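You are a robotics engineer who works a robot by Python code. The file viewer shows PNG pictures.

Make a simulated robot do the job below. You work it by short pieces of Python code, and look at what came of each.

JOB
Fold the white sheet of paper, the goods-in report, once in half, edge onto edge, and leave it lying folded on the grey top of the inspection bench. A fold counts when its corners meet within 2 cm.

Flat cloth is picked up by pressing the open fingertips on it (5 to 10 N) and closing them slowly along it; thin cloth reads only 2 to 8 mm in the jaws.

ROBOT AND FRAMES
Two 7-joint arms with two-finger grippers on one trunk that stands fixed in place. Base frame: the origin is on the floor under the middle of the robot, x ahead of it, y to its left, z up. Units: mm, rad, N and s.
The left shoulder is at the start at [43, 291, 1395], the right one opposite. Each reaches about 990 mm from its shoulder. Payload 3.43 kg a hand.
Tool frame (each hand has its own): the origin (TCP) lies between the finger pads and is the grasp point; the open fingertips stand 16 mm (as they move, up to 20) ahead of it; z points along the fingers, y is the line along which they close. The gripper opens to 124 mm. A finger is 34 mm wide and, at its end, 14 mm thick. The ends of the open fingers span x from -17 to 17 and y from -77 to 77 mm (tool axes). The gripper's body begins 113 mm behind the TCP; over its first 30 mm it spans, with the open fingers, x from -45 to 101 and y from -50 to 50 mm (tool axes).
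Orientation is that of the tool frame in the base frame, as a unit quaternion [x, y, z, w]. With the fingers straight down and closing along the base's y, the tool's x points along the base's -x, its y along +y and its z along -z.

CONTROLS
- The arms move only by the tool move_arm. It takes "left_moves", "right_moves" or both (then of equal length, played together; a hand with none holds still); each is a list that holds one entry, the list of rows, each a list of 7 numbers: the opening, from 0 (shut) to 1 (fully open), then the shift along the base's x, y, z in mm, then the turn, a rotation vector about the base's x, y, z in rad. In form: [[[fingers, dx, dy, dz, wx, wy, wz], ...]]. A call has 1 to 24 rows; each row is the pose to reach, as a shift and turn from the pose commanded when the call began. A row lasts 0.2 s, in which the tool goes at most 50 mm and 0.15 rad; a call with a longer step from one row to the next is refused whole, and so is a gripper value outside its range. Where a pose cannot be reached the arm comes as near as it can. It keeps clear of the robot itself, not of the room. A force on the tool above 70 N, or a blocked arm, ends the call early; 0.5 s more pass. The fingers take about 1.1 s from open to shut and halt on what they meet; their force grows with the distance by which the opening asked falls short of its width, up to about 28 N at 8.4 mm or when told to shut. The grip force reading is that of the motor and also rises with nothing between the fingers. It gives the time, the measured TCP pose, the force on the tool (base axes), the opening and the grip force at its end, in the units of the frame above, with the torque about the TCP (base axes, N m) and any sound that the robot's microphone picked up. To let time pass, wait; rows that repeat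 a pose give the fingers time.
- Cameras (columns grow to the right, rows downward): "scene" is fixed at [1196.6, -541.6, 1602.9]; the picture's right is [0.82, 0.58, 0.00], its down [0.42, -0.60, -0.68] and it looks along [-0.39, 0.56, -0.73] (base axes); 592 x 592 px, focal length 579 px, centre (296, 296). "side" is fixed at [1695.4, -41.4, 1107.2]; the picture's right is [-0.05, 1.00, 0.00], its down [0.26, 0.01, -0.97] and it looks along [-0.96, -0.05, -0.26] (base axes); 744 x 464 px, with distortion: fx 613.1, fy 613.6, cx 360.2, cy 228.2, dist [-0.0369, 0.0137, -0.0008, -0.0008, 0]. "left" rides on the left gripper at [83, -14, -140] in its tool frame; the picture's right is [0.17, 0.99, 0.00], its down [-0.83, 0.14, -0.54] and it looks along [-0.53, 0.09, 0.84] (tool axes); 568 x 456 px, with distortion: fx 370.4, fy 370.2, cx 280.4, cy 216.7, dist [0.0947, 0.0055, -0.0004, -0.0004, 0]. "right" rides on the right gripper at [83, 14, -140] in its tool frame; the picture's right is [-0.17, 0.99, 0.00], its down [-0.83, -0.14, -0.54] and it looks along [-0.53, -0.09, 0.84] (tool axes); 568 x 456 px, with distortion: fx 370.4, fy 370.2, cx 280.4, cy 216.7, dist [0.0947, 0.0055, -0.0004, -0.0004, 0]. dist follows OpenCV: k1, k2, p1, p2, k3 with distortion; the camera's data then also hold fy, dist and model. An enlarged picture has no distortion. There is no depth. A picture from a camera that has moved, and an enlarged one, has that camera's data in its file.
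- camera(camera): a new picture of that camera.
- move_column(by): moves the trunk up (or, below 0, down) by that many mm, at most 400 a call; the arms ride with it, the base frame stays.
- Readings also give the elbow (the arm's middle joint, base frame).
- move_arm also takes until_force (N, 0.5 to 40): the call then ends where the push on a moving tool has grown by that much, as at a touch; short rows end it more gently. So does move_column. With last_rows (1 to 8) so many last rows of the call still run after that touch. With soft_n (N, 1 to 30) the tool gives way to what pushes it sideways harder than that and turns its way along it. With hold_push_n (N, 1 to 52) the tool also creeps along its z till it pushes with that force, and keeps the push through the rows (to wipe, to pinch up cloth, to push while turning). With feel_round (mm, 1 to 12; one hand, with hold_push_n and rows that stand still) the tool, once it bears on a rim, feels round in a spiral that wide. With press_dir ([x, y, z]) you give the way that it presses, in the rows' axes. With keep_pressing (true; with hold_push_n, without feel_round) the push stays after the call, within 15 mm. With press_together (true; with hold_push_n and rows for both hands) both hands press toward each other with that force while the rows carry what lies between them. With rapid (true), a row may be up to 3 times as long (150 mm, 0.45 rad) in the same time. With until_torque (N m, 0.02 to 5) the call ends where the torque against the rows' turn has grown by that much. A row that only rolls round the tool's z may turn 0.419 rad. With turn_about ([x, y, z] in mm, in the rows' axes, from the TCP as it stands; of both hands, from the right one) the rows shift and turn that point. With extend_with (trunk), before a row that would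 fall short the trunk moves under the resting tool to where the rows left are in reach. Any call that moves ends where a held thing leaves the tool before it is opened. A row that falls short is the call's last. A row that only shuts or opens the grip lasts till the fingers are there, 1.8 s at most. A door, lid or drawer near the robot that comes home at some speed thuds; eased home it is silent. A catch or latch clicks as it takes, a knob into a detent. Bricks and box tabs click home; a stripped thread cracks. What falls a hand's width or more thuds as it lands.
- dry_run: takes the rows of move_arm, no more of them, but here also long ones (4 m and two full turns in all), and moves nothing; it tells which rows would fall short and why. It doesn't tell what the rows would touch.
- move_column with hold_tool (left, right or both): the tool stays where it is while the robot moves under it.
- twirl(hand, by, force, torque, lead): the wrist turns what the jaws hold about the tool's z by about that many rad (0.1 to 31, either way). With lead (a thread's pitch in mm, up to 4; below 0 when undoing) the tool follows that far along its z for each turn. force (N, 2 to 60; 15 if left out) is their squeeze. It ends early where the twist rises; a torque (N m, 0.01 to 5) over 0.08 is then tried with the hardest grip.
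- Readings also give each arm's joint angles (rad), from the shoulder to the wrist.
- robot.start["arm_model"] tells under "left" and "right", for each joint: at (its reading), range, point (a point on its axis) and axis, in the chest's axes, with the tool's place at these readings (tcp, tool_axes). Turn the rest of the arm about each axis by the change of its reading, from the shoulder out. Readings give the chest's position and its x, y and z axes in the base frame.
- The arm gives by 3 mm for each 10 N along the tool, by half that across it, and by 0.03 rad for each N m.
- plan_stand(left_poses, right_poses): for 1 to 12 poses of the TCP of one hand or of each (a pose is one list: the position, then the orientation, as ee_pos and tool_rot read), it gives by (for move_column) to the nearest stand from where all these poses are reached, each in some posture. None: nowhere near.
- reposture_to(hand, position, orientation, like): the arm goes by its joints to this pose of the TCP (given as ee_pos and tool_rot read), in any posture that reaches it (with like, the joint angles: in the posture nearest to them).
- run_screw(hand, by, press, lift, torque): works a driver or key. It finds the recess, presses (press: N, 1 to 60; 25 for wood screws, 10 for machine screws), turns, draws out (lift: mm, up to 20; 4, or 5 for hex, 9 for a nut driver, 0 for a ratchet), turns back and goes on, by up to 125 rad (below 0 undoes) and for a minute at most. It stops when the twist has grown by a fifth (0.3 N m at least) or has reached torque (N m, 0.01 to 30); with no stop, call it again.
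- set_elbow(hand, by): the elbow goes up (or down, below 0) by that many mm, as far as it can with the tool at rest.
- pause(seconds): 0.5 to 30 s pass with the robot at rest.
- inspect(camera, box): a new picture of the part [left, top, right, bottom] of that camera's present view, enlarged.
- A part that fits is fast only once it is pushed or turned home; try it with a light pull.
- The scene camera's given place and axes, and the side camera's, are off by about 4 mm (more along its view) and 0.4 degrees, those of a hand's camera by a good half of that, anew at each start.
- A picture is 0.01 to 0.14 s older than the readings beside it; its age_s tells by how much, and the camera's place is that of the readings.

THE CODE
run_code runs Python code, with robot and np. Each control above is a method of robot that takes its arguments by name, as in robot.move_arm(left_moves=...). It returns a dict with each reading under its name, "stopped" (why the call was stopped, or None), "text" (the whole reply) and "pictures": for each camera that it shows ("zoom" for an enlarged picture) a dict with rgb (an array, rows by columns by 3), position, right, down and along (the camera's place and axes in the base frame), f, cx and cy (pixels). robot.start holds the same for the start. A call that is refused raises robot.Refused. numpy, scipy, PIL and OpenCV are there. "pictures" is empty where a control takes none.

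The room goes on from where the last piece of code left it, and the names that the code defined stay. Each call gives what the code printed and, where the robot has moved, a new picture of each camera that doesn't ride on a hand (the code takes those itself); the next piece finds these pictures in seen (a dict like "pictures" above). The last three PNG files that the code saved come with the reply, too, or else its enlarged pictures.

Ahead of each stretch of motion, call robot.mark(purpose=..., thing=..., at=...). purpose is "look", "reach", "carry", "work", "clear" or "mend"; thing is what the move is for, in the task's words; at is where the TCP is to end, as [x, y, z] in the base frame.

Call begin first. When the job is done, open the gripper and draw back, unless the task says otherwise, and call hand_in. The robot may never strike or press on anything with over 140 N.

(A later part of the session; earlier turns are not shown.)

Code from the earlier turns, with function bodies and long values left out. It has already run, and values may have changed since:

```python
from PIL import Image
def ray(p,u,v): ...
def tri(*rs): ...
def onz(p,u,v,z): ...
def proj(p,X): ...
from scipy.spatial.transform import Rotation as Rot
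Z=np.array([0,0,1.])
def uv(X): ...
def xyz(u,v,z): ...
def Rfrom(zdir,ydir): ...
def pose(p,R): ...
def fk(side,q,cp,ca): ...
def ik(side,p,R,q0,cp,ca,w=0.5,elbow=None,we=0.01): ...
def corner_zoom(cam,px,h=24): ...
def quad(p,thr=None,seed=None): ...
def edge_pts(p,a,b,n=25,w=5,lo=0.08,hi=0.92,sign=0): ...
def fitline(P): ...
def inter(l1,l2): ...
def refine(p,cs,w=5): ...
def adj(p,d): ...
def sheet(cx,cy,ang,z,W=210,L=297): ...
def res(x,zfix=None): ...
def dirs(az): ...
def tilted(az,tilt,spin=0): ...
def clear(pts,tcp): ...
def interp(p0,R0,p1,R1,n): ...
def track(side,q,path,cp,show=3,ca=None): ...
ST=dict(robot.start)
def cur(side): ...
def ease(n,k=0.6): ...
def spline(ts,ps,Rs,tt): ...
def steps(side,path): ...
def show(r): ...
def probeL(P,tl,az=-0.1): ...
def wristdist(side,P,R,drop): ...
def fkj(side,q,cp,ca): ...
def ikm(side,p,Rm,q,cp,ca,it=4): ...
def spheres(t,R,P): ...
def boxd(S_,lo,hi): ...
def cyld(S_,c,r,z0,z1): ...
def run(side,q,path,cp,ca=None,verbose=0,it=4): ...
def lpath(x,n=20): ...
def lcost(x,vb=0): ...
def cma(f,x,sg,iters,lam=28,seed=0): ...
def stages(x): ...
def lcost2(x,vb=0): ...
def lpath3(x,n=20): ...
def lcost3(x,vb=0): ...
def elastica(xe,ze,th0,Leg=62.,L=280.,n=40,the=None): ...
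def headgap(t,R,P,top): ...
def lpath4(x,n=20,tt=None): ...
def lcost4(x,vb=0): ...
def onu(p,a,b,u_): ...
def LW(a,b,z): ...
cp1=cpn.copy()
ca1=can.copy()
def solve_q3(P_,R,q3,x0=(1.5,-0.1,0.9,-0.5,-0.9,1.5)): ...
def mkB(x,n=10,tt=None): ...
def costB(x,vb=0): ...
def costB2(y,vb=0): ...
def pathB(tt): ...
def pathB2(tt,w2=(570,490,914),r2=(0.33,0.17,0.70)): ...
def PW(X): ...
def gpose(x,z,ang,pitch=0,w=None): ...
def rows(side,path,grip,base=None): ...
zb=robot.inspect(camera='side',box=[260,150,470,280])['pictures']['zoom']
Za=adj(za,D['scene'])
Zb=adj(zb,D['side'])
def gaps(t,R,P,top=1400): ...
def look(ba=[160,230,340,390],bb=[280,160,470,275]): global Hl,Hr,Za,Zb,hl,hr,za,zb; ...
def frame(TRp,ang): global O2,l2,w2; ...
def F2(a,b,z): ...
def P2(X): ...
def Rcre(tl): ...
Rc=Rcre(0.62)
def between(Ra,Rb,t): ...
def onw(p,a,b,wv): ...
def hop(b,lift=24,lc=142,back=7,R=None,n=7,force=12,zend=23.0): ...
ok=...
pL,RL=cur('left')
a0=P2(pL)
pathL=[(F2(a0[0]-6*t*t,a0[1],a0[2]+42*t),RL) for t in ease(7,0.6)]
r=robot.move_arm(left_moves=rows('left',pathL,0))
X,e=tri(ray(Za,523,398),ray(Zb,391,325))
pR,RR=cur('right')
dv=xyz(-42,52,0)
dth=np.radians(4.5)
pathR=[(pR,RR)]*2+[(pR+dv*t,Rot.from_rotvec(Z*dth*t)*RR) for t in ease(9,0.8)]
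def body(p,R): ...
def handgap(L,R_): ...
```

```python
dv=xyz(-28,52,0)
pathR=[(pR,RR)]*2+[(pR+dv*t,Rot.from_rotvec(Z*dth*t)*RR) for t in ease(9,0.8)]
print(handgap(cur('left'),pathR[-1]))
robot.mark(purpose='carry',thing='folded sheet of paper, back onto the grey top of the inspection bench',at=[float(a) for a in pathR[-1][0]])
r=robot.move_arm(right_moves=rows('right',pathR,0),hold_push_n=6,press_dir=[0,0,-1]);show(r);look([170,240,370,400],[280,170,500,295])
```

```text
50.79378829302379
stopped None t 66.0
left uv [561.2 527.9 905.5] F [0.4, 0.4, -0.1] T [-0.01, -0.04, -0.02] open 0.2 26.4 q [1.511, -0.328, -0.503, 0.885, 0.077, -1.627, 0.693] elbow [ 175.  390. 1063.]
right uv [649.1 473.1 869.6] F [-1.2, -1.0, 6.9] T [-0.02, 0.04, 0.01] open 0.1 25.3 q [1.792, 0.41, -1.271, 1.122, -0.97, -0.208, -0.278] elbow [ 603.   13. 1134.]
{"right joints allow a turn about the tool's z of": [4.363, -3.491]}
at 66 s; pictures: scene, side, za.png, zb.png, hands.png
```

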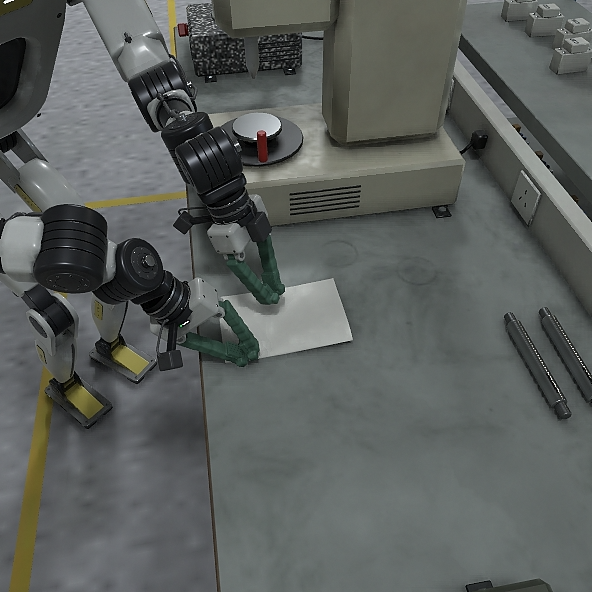

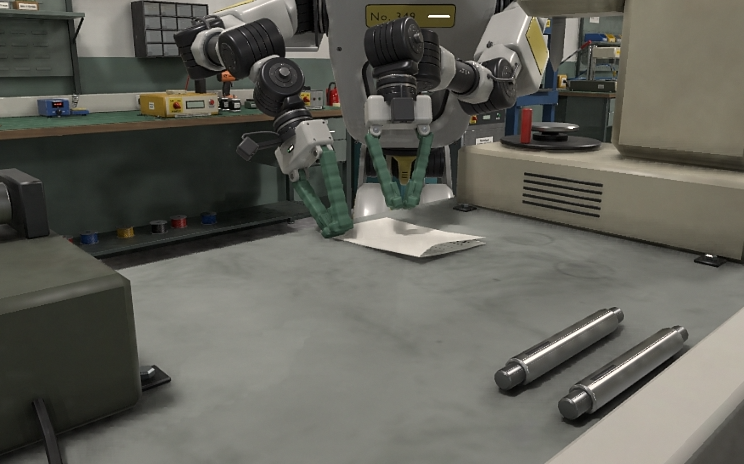

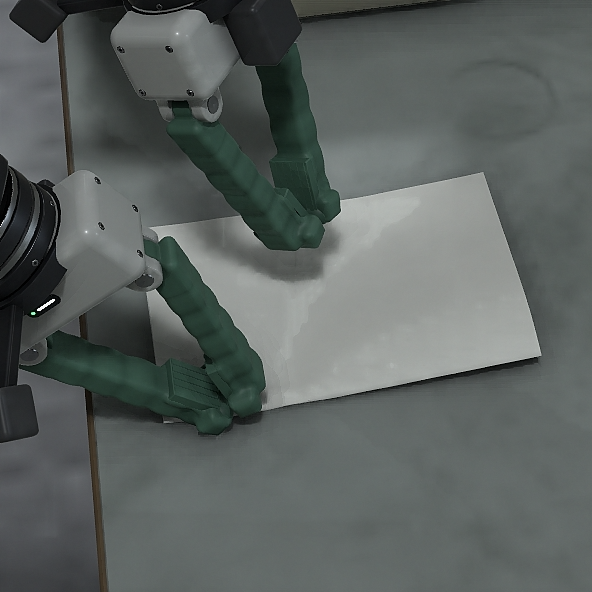

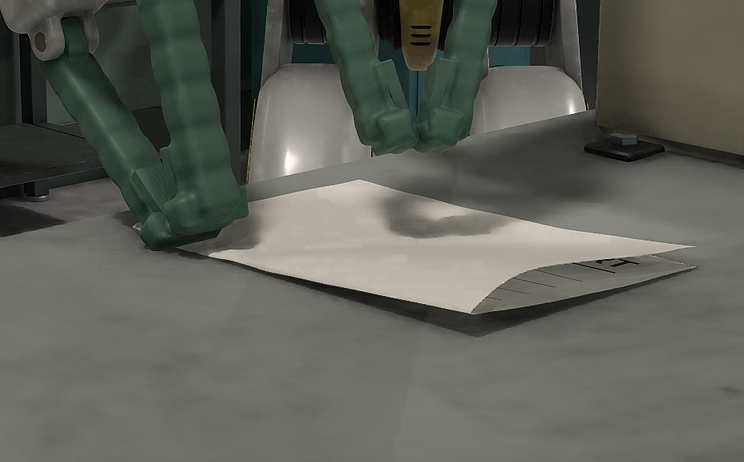

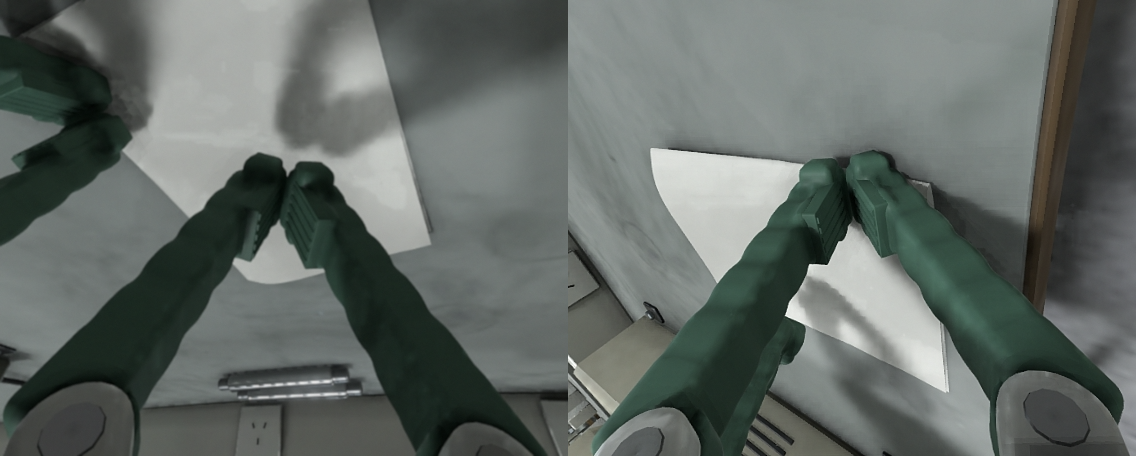

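```python
pN,RN=cur('right');Rz=Rot.from_rotvec(Z*dth)
O2=pN+Rz.apply(O2-pR);O2[2]=850;l2=Rz.apply(l2);w2=Rz.apply(w2)
print('check',P2(onz(Zb,697,266.5,851)),P2(tri(ray(Za,541,355),ray(Zb,470,313.5))[0]),P2(onz(Za,163,422,851)),P2(pN))
Rc=Rcre(0.62)
ok=hop(11,R=Rc,lift=14,back=0,n=6,zend=22,force=18)
pR,RR=cur('right');b0=P2(pR)
pathR=[(F2(b0[0]+12*t*t,b0[1]-6*t*t,b0[2]+48*t),RR) for t in ease(7,0.6)]
robot.mark(purpose='clear',thing='folded sheet of paper',at=[float(a) for a in pathR[-1][0]])
r=robot.move_arm(right_moves=rows('right',pathR,0));show(r);look([170,240,370,400],[300,185,500,285])
```

```text
check [ -0.2  210.54   1.  ] [147.28 212.18  11.05] [148.9   2.6   1. ] [143.11  35.14  19.6 ]
None [138.95  12.63  19.6 ] [-2.9, -1.9, 18.6] [0.1, 0.0, 1.1] None [1.758, 0.482, -1.253, 1.246, -0.962, -0.246, -0.253]
stopped None t 70.6
left uv [561.9 529.8 906.1] F [-0.4, -0.1, -0.4] T [0.0, -0.02, 0.01] open 0.2 26.6 q [1.511, -0.328, -0.503, 0.887, 0.077, -1.627, 0.691] elbow [ 175.  390. 1063.]
right uv [657.4 443.7 905.7] F [0.3, 0.3, 0.0] T [-0.01, 0.01, -0.03] open 0.1 25.3 q [1.812, 0.503, -1.223, 1.269, -1.045, -0.23, -0.218] elbow [ 621.  -15. 1146.]
{"right joints allow a turn about the tool's z of": [3.665, -3.491]}
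at 71 s; pictures: scene, side, za.png, zb.png, hands.png
```

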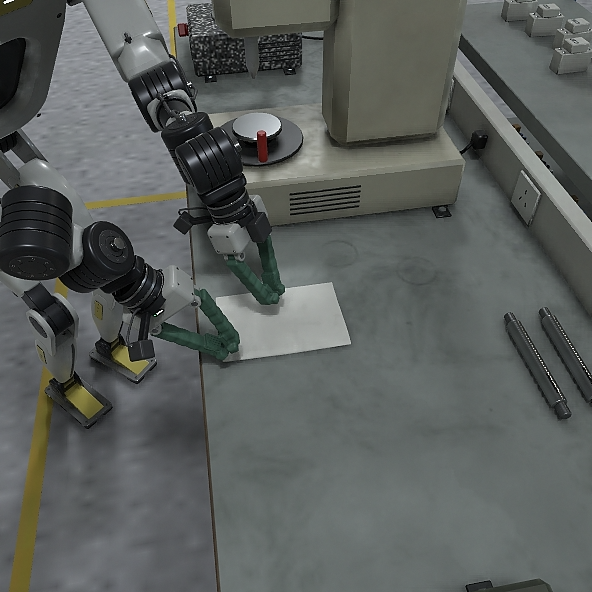

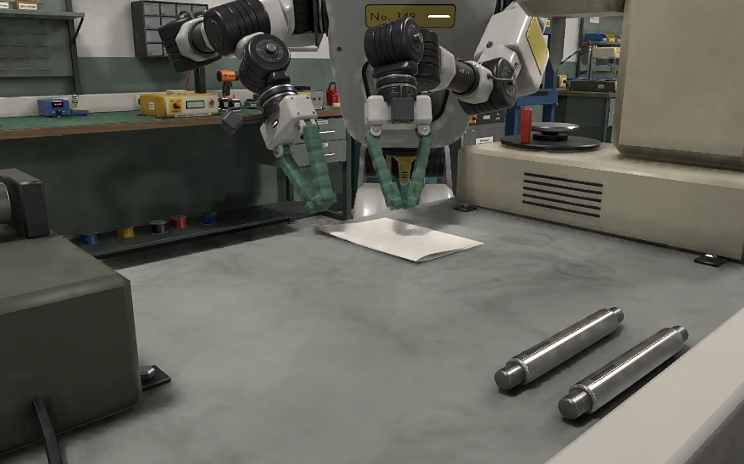

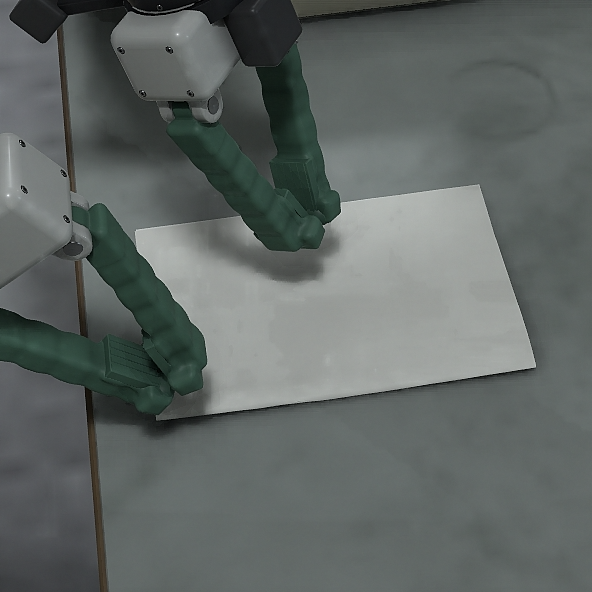

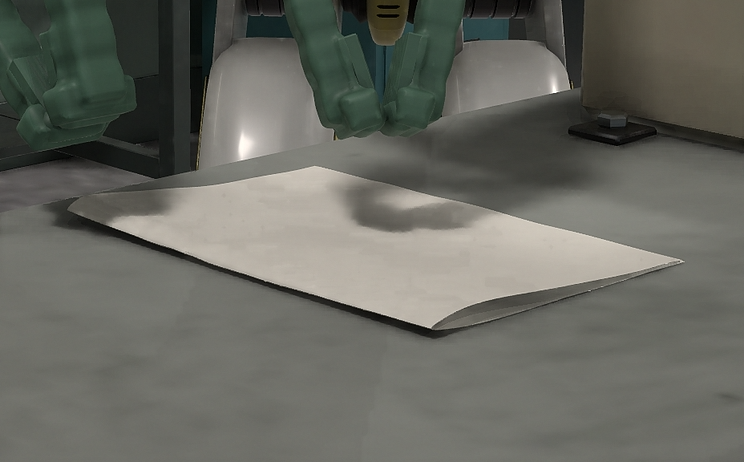

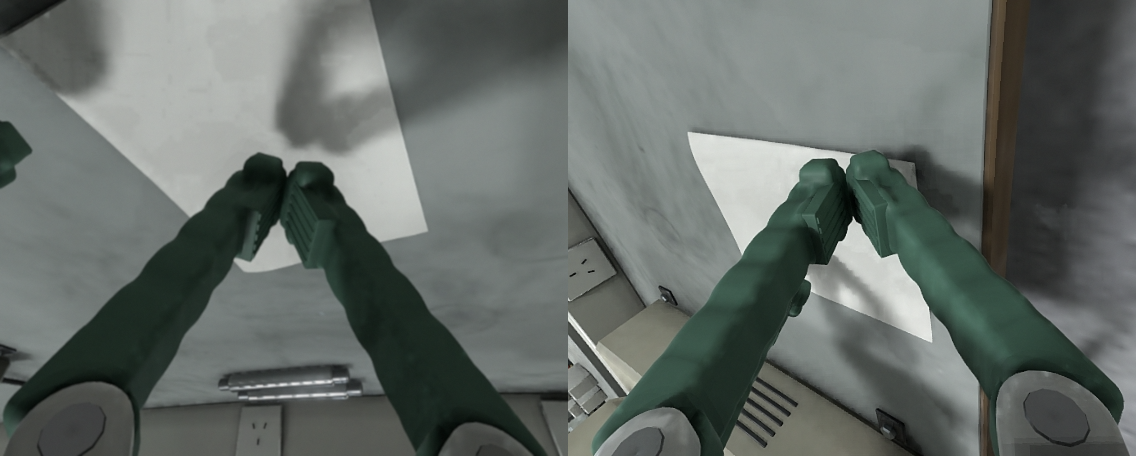

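```python
z3=robot.inspect(camera='right',box=[330,305,400,365])['pictures']['zoom']
z4=robot.inspect(camera='side',box=[450,225,500,258])['pictures']['zoom']
z5=robot.inspect(camera='left',box=[390,195,460,255])['pictures']['zoom']
print([np.round(uv(onz(Za,*p,852)),1) for p in[(135,229.5),(479.5,184.5),(535.5,367),(157,420)]])
pL,RL=cur('left');pR,RR=cur('right');qL=np.array(ST['left_joint angles']);qR=np.array(ST['right_joint angles'])
cp1=np.array(ST['chest position']);ca1=np.array(ST['chest axes'])
for P,tl,az_ in[((535,420,975),0.35,0.19),((540,400,965),0.45,0.15),((545,380,970),0.55,0.1),((530,370,960),0.55,0.15),((520,350,950),0.6,0.2)]:
    pathL=spline([0,0.35,1],[pL,pL+xyz(-6,-35,35),xyz(*P)],[RL,between(RL,tilted(az_,tl),0.25),tilted(az_,tl)],ease(10,0.6))
    print(P,tl,az_);run('left',qL,pathL,cp1,ca1,verbose=3)
```

```text
[array([510.1, 436.8, 852. ]), array([510.1, 647.3, 852. ]), array([654.5, 647.5, 852. ]), array([653.6, 437.4, 852. ])]
(535, 420, 975) 0.35 0.19
2 [559. 509. 928.] [ 1.5  -0.34 -0.53  0.97  0.09 -1.7   0.71] 0.0 [ 175.  385. 1060.] [91. 93. 98. 49. 44. 99.]
5 [547. 461. 961.] [ 1.47 -0.35 -0.6   1.13  0.11 -1.85  0.75] 0.0 [ 174.  374. 1051.] [105. 106. 118.  52.  41. 132.]
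8 [537. 425. 973.] [ 1.44 -0.36 -0.66  1.23  0.13 -1.93  0.79] 0.0 [ 172.  365. 1043.] [118. 117. 133.  54.  40. 126.]
9 [535. 420. 975.] [ 1.44 -0.36 -0.67  1.24  0.13 -1.94  0.8 ] 0.0 [ 172.  364. 1042.] [120. 118. 135.  55.  40. 125.]
(540, 400, 965) 0.45 0.15
2 [559. 510. 929.] [ 1.49 -0.33 -0.54  0.99  0.09 -1.7   0.71] 0.0 [ 173.  387. 1057.] [93. 93. 97. 46. 40. 99.]
5 [549. 454. 957.] [ 1.44 -0.33 -0.67  1.19  0.11 -1.82  0.77] 0.0 [ 166.  376. 1040.] [114. 108. 119.  45.  31. 121.]
8 [541. 407. 964.] [ 1.41 -0.33 -0.78  1.3   0.13 -1.88  0.84] 0.0 [ 162.  367. 1029.] [133. 121. 138.  48.  28. 112.]
9 [540. 400. 965.] [ 1.41 -0.33 -0.8   1.31  0.14 -1.89  0.85] 0.0 [ 162.  365. 1028.] [136. 123. 141.  48.  28. 111.]
(545, 380, 970) 0.55 0.1
2 [558. 511. 928.] [ 1.49 -0.32 -0.55  1.01  0.09 -1.69  0.71] 0.0 [ 170.  388. 1053.] [94. 92. 96. 43. 37. 99.]
5 [551. 447. 959.] [ 1.43 -0.3  -0.73  1.25  0.11 -1.8   0.79] 0.0 [ 160.  379. 1032.] [120. 109. 121.  39.  22. 113.]
8 [546. 389. 969.] [ 1.4  -0.3  -0.89  1.37  0.14 -1.85  0.88] 0.0 [ 157.  372. 1023.] [140. 120. 143.  42.  21. 106.]
9 [545. 380. 970.] [ 1.4  -0.3  -0.91  1.38  0.14 -1.85  0.89] 0.0 [ 157.  370. 1023.] [143. 121. 146.  43.  21. 106.]
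(530, 370, 960) 0.55 0.15
2 [559. 511. 929.] [ 1.49 -0.32 -0.55  1.    0.09 -1.69  0.71] 0.0 [ 171.  388. 1054.] [94. 92. 96. 44. 38. 99.]
5 [546. 443. 956.] [ 1.42 -0.3  -0.75  1.26  0.13 -1.82  0.82] 0.0 [ 158.  380. 1029.] [123. 109. 122.  37.  20. 110.]
8 [532. 380. 960.] [ 1.39 -0.28 -0.94  1.4   0.16 -1.88  0.94] 0.0 [ 151.  374. 1017.] [145. 121. 145.  38.  14.  99.]
9 [530. 370. 960.] [ 1.39 -0.28 -0.97  1.42  0.17 -1.89  0.96] 0.0 [ 151.  373. 1016.] [146. 122. 147.  39.  14.  99.]
(520, 350, 950) 0.6 0.2
2 [559. 512. 929.] [ 1.49 -0.32 -0.56  1.    0.1  -1.69  0.72] 0.0 [ 171.  388. 1054.] [94. 92. 96. 44. 38. 99.]
5 [542. 437. 952.] [ 1.42 -0.28 -0.82  1.29  0.16 -1.82  0.87] 0.0 [ 154.  383. 1026.] [127. 108. 123.  33.  15. 107.]
8 [523. 362. 951.] [ 1.4  -0.26 -1.06  1.44  0.2  -1.9   1.04] 0.0 [ 148.  379. 1016.] [144. 118. 144.  34.  10.  97.]
9 [520. 350. 950.] [ 1.4  -0.27 -1.1   1.45  0.21 -1.92  1.07] 0.0 [ 149.  378. 1016.] [144. 119. 145.  35.  11.  97.]
at 71 s; pictures: 232_zoom.png, 233_zoom.png, 234_zoom.png
```

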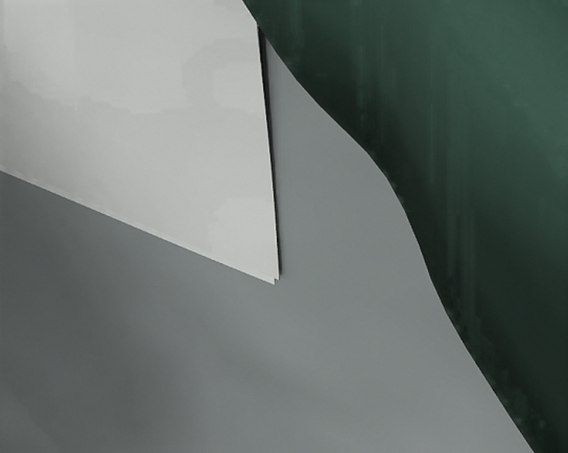

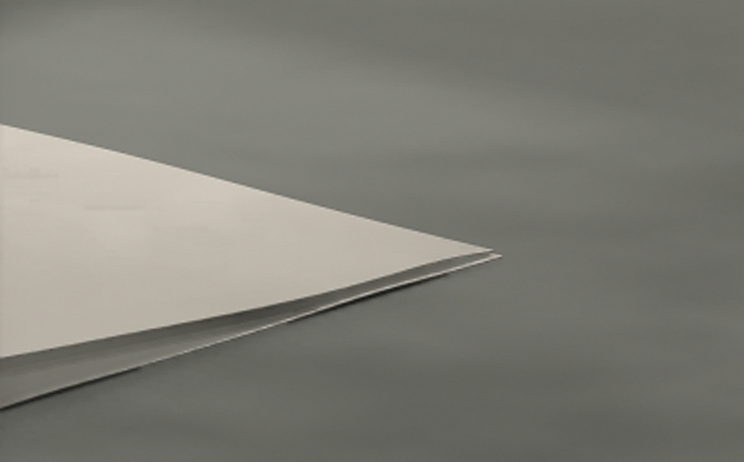

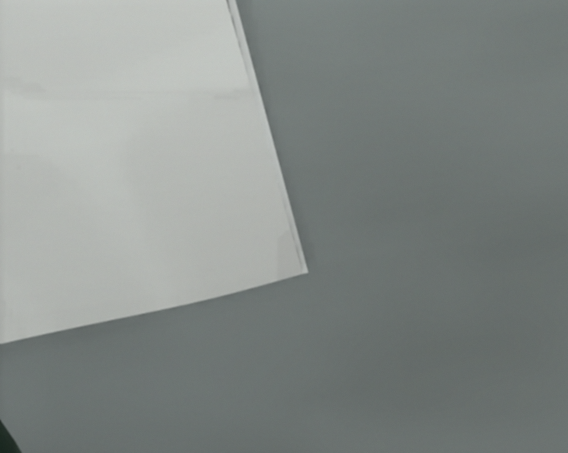

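```python
n=12;tt=ease(n,0.7);best=None
pathR=spline([0,0.4,1],[pR,pR+xyz(22,-40,48),xyz(715,300,1005)],[RR,RR,RR],tt)
gR=np.clip((np.arange(1,n+1)-3)/7,0,1)
for P,tl,az_ in[((525,425,1005),0.38,0.15),((525,435,1000),0.36,0.12),((530,430,985),0.35,0.15),((535,420,975),0.35,0.19)]:
    pathL=spline([0,0.35,1],[pL,pL+xyz(-10,-28,42),xyz(*P)],[RL,between(RL,tilted(az_,tl),0.3),tilted(az_,tl)],tt)
    o=run('left',qL,pathL,cp1,ca1);gm=np.min([a[2] for a in o],0);em=max(a[1] for a in o)
    mL=rows('left',pathL,gR);mR=rows('right',pathR,gR);txt=robot.dry_run(left_moves=mL,right_moves=mR)['text']
    print(P,gm,round(em,1),o[-1][0],txt[:120],round(min(handgap(a,b) for a,b in zip(pathL[3:],pathR[3:]))))
    if txt.startswith('every') and gm.min()>33 and em<1 and np.abs(o[-1][0][5])<1.99:best=(mL,mR);break
if best:
    robot.mark(purpose='clear',thing='folded sheet of paper',at=[float(a) for a in pathR[-1][0]])
    r=robot.move_arm(left_moves=best[0],right_moves=best[1]);show(r)
    look([170,240,370,400],[300,185,500,285])
```

```text
(525, 425, 1005) [87.53 86.68 89.73 45.05 35.23 80.51] 0.0 [ 1.45 -0.34 -0.66  1.33  0.1  -1.99  0.77] every row is in reach 87
(525, 435, 1000) [87.5  86.7  89.75 45.67 34.43 80.56] 0.0 [ 1.44 -0.34 -0.62  1.32  0.08 -1.98  0.73] every row is in reach 87
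stopped None t 74.1
left uv [ 523.   432.6 1001.6] F [0.7, -0.8, 0.7] T [0.0, -0.05, -0.01] open 123.8 0.0 q [1.442, -0.34, -0.627, 1.332, 0.089, -1.986, 0.726] elbow [ 169.  373. 1040.]
right uv [ 715.7  300.9 1004.8] F [0.4, 0.5, -0.3] T [0.03, -0.01, 0.0] open 124.2 0.0 q [1.881, 0.848, -1.086, 1.55, -1.267, -0.082, -0.168] elbow [ 649. -145. 1196.]
{"left joints allow a turn about the tool's z of": [0.349, -2.618], "right joints allow a turn about the tool's z of": [3.142, -2.967]}
at 74 s; pictures: scene, side, za.png, zb.png, hands.png
```

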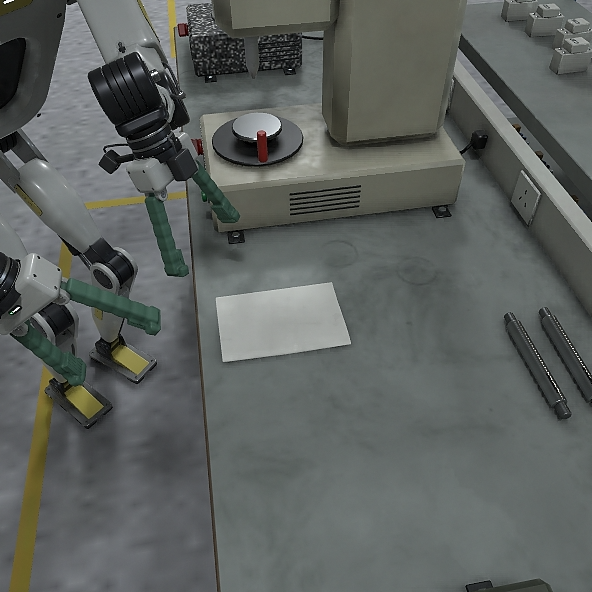

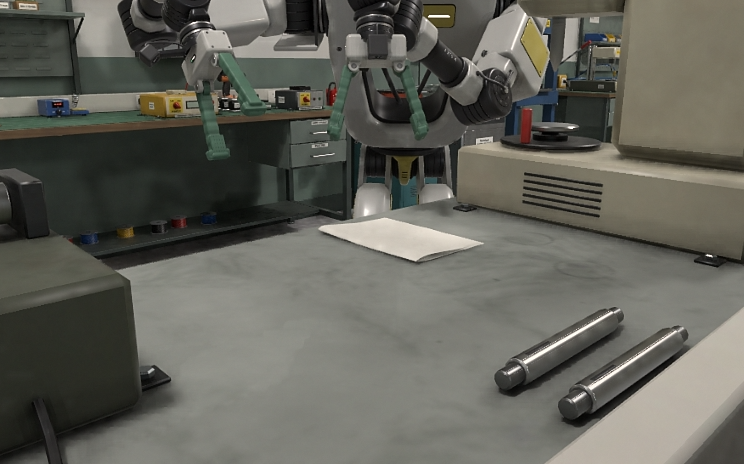

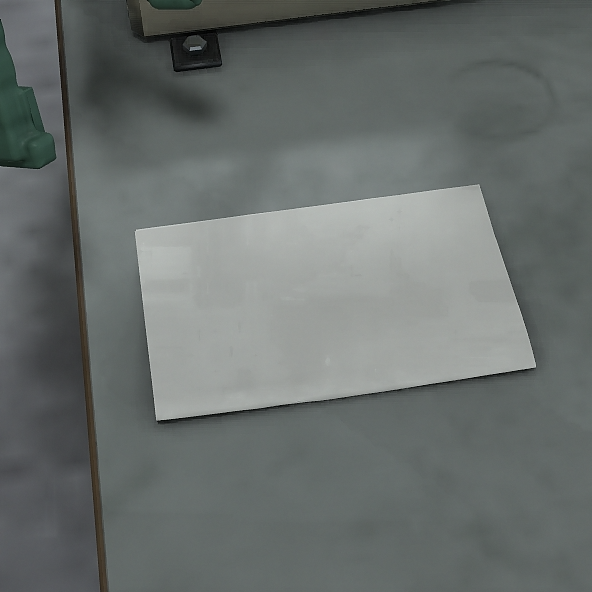

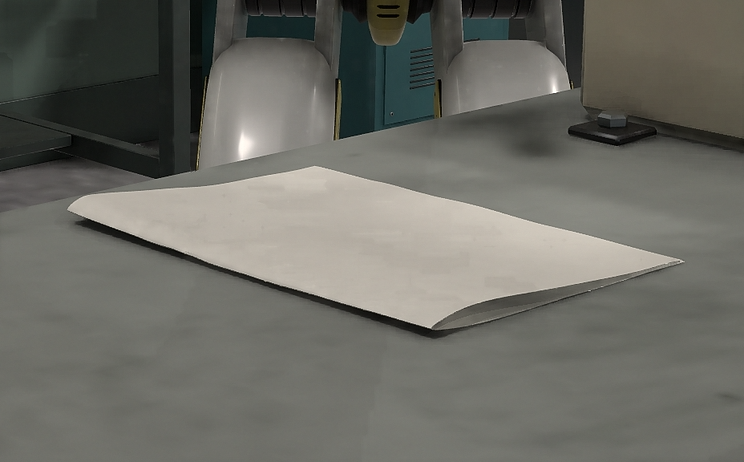

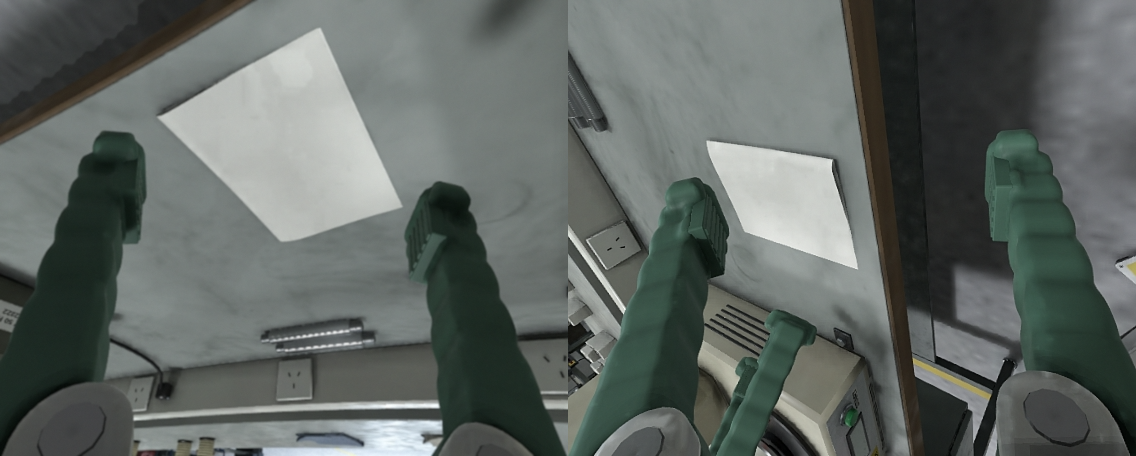

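Request:
hand_in()

```text
Handed in.
```

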